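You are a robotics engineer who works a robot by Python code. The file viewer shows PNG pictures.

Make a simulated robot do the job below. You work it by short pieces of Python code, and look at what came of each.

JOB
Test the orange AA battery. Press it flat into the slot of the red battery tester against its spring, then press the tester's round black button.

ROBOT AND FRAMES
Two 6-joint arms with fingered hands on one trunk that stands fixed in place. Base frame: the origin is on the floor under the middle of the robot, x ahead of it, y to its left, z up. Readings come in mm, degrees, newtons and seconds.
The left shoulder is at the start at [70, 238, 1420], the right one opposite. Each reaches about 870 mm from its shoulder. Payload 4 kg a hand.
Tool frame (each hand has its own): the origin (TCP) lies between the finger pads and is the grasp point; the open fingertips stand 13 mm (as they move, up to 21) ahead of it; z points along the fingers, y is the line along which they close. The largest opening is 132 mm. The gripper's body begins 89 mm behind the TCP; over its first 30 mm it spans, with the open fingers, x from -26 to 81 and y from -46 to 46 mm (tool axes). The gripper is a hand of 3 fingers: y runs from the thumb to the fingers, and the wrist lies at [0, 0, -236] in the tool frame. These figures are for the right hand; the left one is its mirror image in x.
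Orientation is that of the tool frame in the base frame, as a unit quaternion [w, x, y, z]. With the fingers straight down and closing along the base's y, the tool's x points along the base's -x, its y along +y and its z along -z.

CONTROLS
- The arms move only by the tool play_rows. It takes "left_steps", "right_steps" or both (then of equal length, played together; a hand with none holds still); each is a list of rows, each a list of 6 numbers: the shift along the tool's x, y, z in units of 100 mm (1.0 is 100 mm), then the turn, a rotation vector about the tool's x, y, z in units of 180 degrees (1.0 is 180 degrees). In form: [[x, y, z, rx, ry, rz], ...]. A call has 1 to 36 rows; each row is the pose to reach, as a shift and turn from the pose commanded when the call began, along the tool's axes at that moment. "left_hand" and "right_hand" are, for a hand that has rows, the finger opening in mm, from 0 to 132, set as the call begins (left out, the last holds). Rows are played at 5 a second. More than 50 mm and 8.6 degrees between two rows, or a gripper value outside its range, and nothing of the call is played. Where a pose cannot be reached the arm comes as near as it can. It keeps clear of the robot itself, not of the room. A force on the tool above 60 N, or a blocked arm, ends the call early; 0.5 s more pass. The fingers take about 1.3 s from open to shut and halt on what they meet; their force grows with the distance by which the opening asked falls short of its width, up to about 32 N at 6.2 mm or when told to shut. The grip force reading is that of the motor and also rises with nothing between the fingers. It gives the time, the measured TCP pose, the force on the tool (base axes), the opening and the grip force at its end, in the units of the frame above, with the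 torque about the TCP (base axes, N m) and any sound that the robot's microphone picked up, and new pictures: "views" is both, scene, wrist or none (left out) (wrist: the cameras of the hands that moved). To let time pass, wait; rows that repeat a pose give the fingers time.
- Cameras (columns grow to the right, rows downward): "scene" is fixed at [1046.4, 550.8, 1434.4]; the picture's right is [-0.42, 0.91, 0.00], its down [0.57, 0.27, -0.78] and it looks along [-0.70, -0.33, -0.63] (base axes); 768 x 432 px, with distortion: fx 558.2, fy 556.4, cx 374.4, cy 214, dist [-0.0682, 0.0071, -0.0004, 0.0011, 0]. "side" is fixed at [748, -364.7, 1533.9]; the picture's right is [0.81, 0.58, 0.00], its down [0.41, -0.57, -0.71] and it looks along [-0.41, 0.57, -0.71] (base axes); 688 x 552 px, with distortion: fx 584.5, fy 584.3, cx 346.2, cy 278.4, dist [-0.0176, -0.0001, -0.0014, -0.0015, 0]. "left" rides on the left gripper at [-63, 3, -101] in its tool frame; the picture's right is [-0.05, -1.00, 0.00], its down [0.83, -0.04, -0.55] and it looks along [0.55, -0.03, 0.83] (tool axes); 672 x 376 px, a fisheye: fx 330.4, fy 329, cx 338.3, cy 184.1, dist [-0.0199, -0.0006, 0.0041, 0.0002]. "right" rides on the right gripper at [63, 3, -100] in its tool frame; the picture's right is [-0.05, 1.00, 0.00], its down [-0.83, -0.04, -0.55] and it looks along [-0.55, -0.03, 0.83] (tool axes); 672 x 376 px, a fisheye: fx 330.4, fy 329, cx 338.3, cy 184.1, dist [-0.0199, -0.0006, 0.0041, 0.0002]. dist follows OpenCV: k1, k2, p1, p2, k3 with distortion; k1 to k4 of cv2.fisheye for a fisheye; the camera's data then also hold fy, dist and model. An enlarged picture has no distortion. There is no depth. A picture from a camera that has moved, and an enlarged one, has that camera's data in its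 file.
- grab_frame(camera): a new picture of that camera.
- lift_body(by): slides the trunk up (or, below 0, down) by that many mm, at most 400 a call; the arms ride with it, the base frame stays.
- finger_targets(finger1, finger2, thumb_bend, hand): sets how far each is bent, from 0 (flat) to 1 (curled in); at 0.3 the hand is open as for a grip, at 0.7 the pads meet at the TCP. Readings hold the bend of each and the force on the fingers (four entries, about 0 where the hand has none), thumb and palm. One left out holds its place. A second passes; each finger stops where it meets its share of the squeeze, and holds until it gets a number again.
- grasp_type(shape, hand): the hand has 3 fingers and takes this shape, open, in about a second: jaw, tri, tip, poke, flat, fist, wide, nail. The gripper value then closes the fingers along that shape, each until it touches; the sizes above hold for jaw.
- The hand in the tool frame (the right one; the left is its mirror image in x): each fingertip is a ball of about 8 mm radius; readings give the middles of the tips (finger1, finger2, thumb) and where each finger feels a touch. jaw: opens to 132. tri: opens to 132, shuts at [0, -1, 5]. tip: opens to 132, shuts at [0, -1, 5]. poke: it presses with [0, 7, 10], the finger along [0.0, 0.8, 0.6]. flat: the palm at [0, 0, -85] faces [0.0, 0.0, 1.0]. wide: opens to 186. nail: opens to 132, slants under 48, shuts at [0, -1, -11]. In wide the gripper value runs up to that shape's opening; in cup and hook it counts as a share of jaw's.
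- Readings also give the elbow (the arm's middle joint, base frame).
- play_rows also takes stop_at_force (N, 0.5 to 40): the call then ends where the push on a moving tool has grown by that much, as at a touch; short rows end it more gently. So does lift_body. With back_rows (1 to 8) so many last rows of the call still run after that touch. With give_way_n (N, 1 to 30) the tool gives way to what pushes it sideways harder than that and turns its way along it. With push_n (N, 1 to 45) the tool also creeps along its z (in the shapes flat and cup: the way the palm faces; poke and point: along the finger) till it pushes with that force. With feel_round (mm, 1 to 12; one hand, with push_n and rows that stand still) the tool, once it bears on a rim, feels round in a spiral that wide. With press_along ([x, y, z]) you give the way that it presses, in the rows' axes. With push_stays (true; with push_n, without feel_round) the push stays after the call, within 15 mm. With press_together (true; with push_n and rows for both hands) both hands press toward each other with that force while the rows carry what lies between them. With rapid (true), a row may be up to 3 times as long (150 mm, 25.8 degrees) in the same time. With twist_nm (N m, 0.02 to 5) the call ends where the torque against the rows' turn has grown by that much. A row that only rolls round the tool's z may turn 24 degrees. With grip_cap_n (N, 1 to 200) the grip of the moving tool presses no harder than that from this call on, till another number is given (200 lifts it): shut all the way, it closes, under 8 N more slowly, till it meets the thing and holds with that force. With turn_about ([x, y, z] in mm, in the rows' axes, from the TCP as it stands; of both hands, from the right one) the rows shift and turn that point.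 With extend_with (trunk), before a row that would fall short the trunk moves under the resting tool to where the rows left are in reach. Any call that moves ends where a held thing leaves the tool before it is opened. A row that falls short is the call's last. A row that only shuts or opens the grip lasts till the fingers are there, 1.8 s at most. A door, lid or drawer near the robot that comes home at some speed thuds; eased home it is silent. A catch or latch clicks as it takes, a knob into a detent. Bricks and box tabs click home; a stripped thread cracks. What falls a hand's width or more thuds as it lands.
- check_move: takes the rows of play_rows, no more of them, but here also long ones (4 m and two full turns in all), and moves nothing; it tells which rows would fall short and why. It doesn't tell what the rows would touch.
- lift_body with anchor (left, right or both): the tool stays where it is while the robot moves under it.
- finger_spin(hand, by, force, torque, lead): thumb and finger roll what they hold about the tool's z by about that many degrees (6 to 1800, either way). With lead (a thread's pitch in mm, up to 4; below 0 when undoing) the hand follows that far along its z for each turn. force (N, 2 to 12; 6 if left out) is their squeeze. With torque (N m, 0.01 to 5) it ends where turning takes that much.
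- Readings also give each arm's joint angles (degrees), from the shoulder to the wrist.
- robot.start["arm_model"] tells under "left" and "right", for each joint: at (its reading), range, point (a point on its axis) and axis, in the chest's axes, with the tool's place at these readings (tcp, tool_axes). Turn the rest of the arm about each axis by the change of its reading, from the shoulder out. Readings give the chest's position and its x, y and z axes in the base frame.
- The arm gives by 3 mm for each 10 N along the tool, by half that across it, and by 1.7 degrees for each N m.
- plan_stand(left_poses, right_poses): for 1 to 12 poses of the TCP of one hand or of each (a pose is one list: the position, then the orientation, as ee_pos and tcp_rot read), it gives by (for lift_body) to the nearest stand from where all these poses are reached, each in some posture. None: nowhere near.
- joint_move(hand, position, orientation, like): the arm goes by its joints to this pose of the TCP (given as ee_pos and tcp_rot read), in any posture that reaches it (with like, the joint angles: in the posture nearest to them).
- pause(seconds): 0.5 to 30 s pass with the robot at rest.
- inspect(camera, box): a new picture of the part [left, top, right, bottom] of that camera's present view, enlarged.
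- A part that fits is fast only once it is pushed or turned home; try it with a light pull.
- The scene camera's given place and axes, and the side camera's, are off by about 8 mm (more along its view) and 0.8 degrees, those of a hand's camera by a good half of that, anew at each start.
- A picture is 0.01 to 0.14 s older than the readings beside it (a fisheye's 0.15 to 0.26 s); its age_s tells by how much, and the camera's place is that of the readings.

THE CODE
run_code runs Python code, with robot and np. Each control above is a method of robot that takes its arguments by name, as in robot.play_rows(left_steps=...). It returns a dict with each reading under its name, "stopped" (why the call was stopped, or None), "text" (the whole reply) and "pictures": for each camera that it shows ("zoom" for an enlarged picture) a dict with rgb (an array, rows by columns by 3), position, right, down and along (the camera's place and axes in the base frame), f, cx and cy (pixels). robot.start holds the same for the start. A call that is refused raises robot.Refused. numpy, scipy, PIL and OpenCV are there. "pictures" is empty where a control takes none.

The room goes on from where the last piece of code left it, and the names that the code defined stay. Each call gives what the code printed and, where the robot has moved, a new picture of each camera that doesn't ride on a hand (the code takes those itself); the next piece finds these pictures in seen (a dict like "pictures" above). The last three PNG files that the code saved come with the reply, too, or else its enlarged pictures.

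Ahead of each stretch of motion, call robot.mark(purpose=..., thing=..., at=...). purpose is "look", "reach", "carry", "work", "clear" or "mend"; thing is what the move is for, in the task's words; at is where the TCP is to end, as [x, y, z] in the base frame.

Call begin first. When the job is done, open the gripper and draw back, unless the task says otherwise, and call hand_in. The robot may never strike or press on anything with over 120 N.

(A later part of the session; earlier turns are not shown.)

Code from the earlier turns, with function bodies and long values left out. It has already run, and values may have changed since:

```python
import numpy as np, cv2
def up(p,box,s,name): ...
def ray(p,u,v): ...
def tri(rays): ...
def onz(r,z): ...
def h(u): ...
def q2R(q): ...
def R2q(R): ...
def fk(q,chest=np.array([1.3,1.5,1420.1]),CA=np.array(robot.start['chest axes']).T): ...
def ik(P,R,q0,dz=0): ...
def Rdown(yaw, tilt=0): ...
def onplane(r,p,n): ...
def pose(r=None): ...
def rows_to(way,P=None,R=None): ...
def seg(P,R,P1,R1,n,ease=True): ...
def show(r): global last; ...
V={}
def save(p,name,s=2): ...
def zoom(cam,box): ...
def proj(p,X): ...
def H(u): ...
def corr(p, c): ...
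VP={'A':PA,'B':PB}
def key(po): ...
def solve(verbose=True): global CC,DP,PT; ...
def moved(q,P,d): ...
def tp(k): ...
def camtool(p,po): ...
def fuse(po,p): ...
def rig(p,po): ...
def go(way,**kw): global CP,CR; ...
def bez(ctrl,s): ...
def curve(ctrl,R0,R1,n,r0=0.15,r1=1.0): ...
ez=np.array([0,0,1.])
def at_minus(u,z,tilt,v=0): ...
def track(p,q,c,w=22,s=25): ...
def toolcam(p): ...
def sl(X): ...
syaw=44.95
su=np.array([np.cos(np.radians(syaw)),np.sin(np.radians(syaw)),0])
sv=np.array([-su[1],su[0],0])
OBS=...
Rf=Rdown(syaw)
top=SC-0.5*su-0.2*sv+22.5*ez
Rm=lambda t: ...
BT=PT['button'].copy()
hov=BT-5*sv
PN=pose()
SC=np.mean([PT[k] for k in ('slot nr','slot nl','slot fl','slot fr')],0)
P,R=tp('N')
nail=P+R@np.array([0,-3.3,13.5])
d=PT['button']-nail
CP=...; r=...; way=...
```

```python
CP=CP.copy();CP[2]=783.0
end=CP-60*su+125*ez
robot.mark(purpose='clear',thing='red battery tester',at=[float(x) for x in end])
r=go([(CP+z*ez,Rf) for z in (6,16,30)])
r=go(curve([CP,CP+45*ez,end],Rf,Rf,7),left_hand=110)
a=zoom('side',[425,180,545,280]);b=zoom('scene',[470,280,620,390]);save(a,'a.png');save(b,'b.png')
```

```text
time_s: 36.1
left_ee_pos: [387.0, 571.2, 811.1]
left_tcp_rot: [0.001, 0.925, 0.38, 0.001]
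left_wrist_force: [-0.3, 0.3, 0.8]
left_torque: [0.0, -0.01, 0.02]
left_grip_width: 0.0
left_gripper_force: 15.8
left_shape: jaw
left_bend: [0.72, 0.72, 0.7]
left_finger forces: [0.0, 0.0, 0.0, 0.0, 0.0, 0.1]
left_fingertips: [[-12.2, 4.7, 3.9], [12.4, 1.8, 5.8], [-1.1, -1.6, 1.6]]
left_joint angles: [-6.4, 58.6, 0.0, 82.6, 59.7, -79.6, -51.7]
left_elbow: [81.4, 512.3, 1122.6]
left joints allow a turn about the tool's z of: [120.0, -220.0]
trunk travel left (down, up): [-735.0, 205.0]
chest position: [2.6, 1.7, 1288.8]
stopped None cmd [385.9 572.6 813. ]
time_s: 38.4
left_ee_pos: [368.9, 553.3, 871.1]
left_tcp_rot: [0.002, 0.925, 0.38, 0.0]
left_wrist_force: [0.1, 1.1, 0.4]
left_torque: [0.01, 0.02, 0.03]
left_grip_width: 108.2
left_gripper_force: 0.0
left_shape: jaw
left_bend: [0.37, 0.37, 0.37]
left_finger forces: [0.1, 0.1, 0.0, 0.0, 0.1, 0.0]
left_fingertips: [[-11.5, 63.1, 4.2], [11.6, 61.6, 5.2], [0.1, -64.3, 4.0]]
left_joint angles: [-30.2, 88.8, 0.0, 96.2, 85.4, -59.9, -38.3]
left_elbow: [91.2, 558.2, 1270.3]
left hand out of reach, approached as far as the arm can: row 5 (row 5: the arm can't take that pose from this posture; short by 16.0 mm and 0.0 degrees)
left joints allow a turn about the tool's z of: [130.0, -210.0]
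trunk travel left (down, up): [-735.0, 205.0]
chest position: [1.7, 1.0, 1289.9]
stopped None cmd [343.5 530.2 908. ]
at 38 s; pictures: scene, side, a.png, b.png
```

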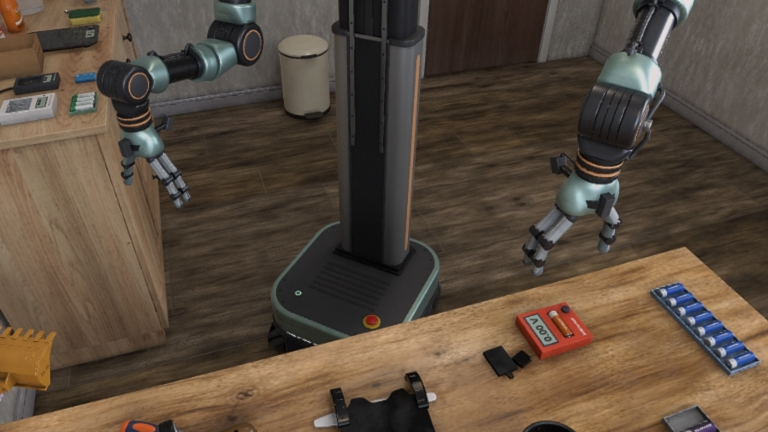

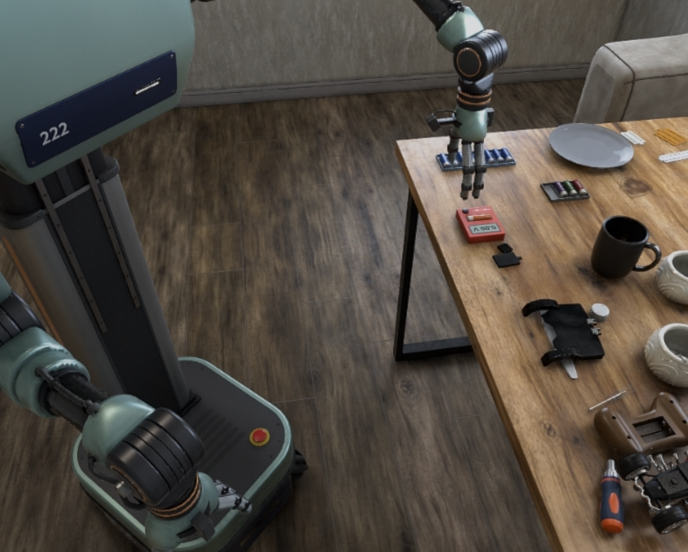

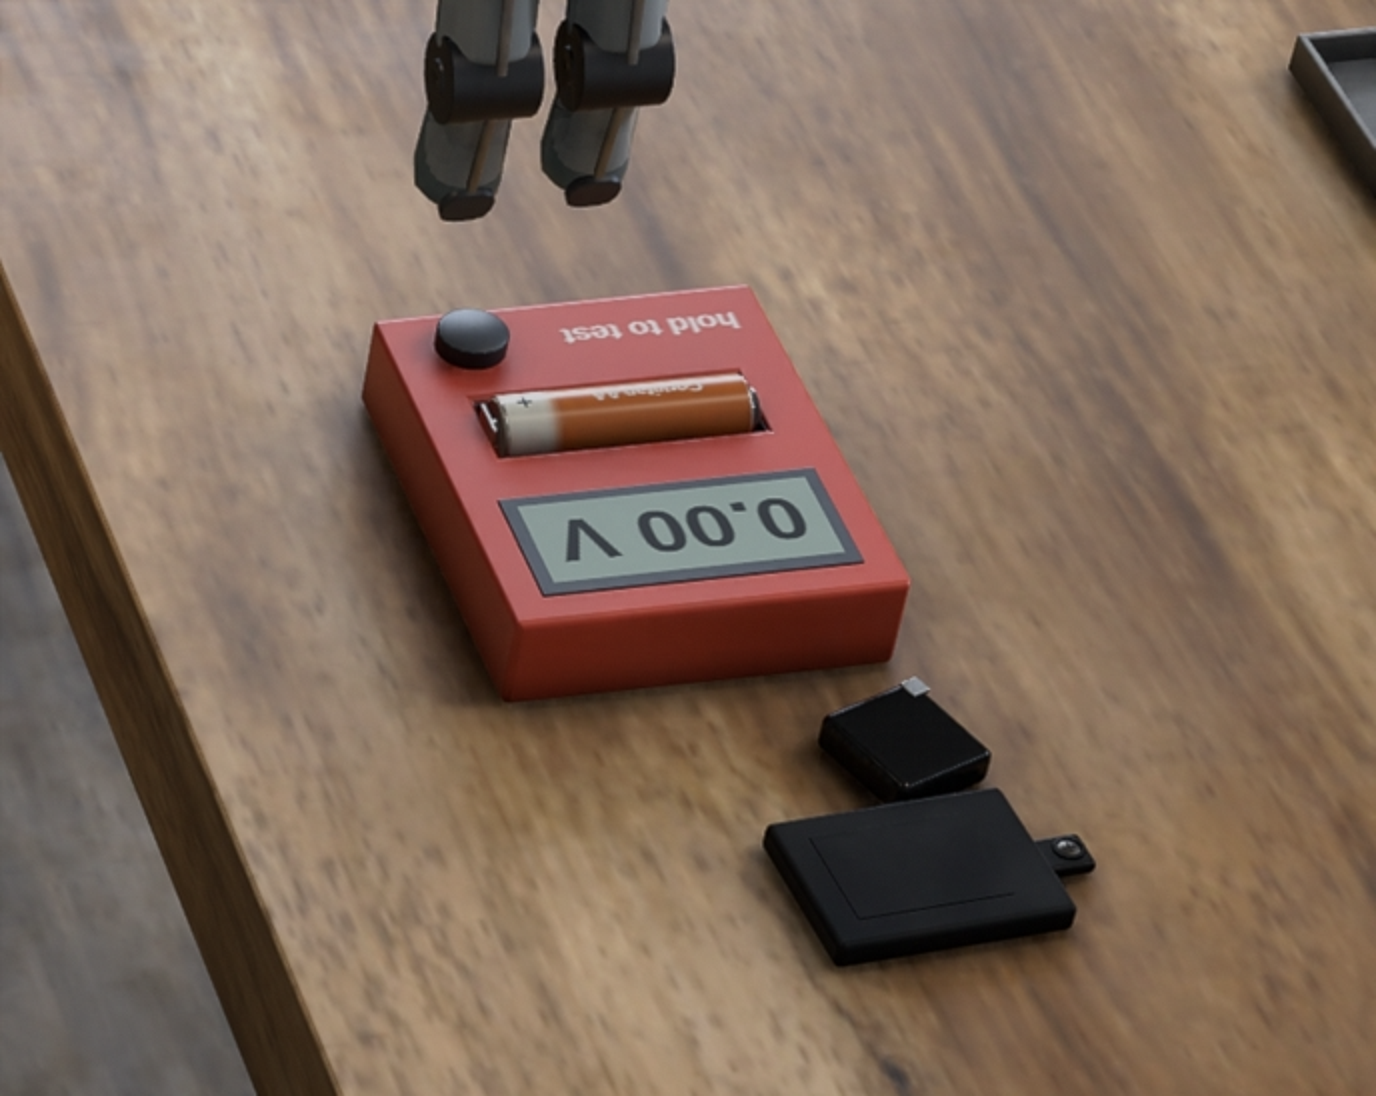

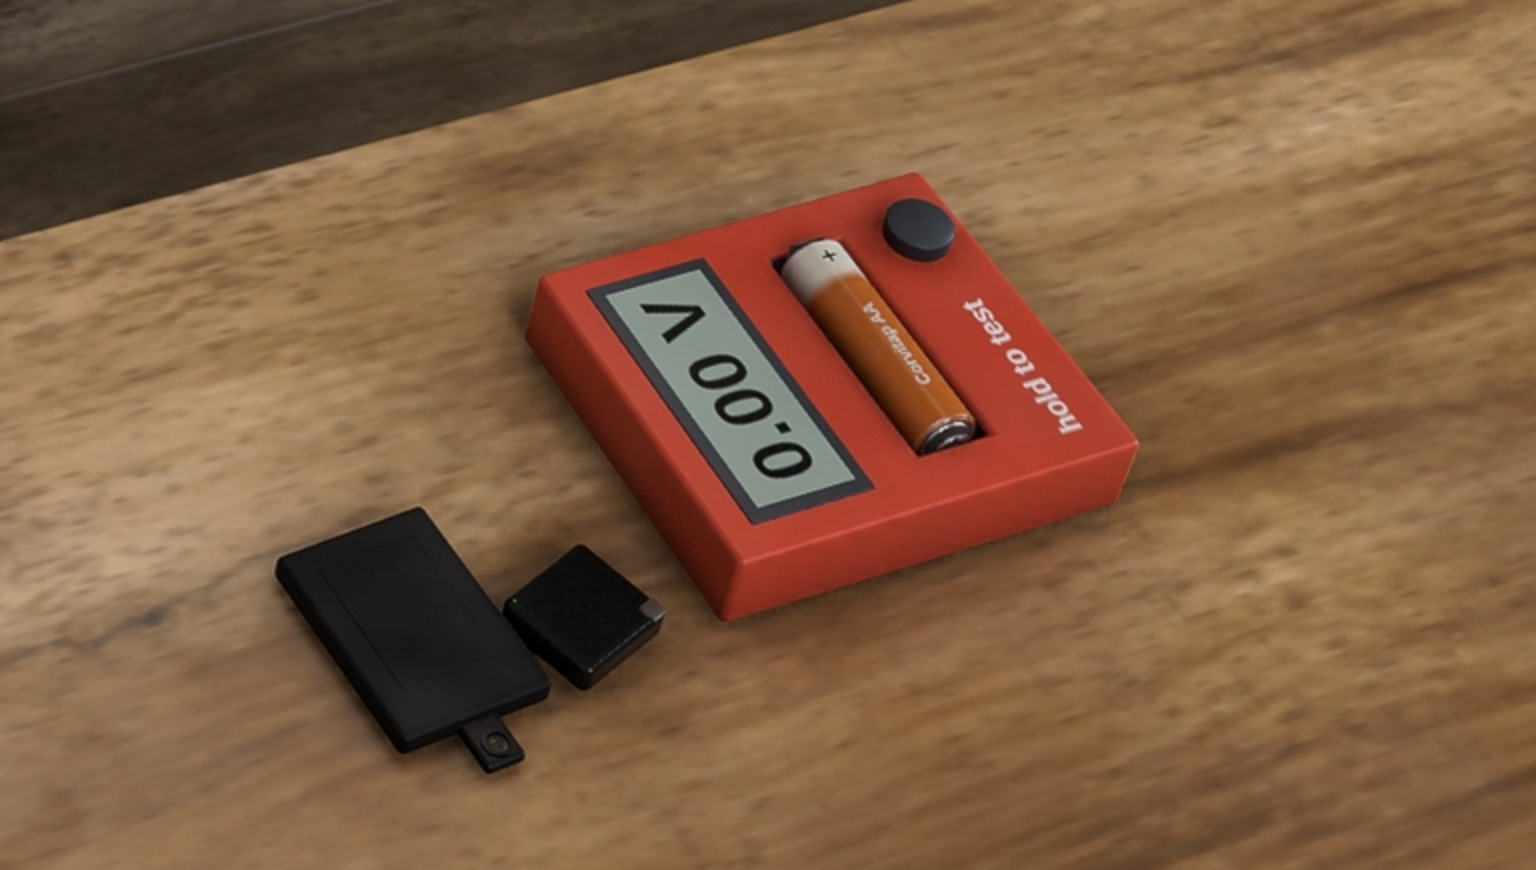

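Request:
hand_in()

```text
Handed in.
```

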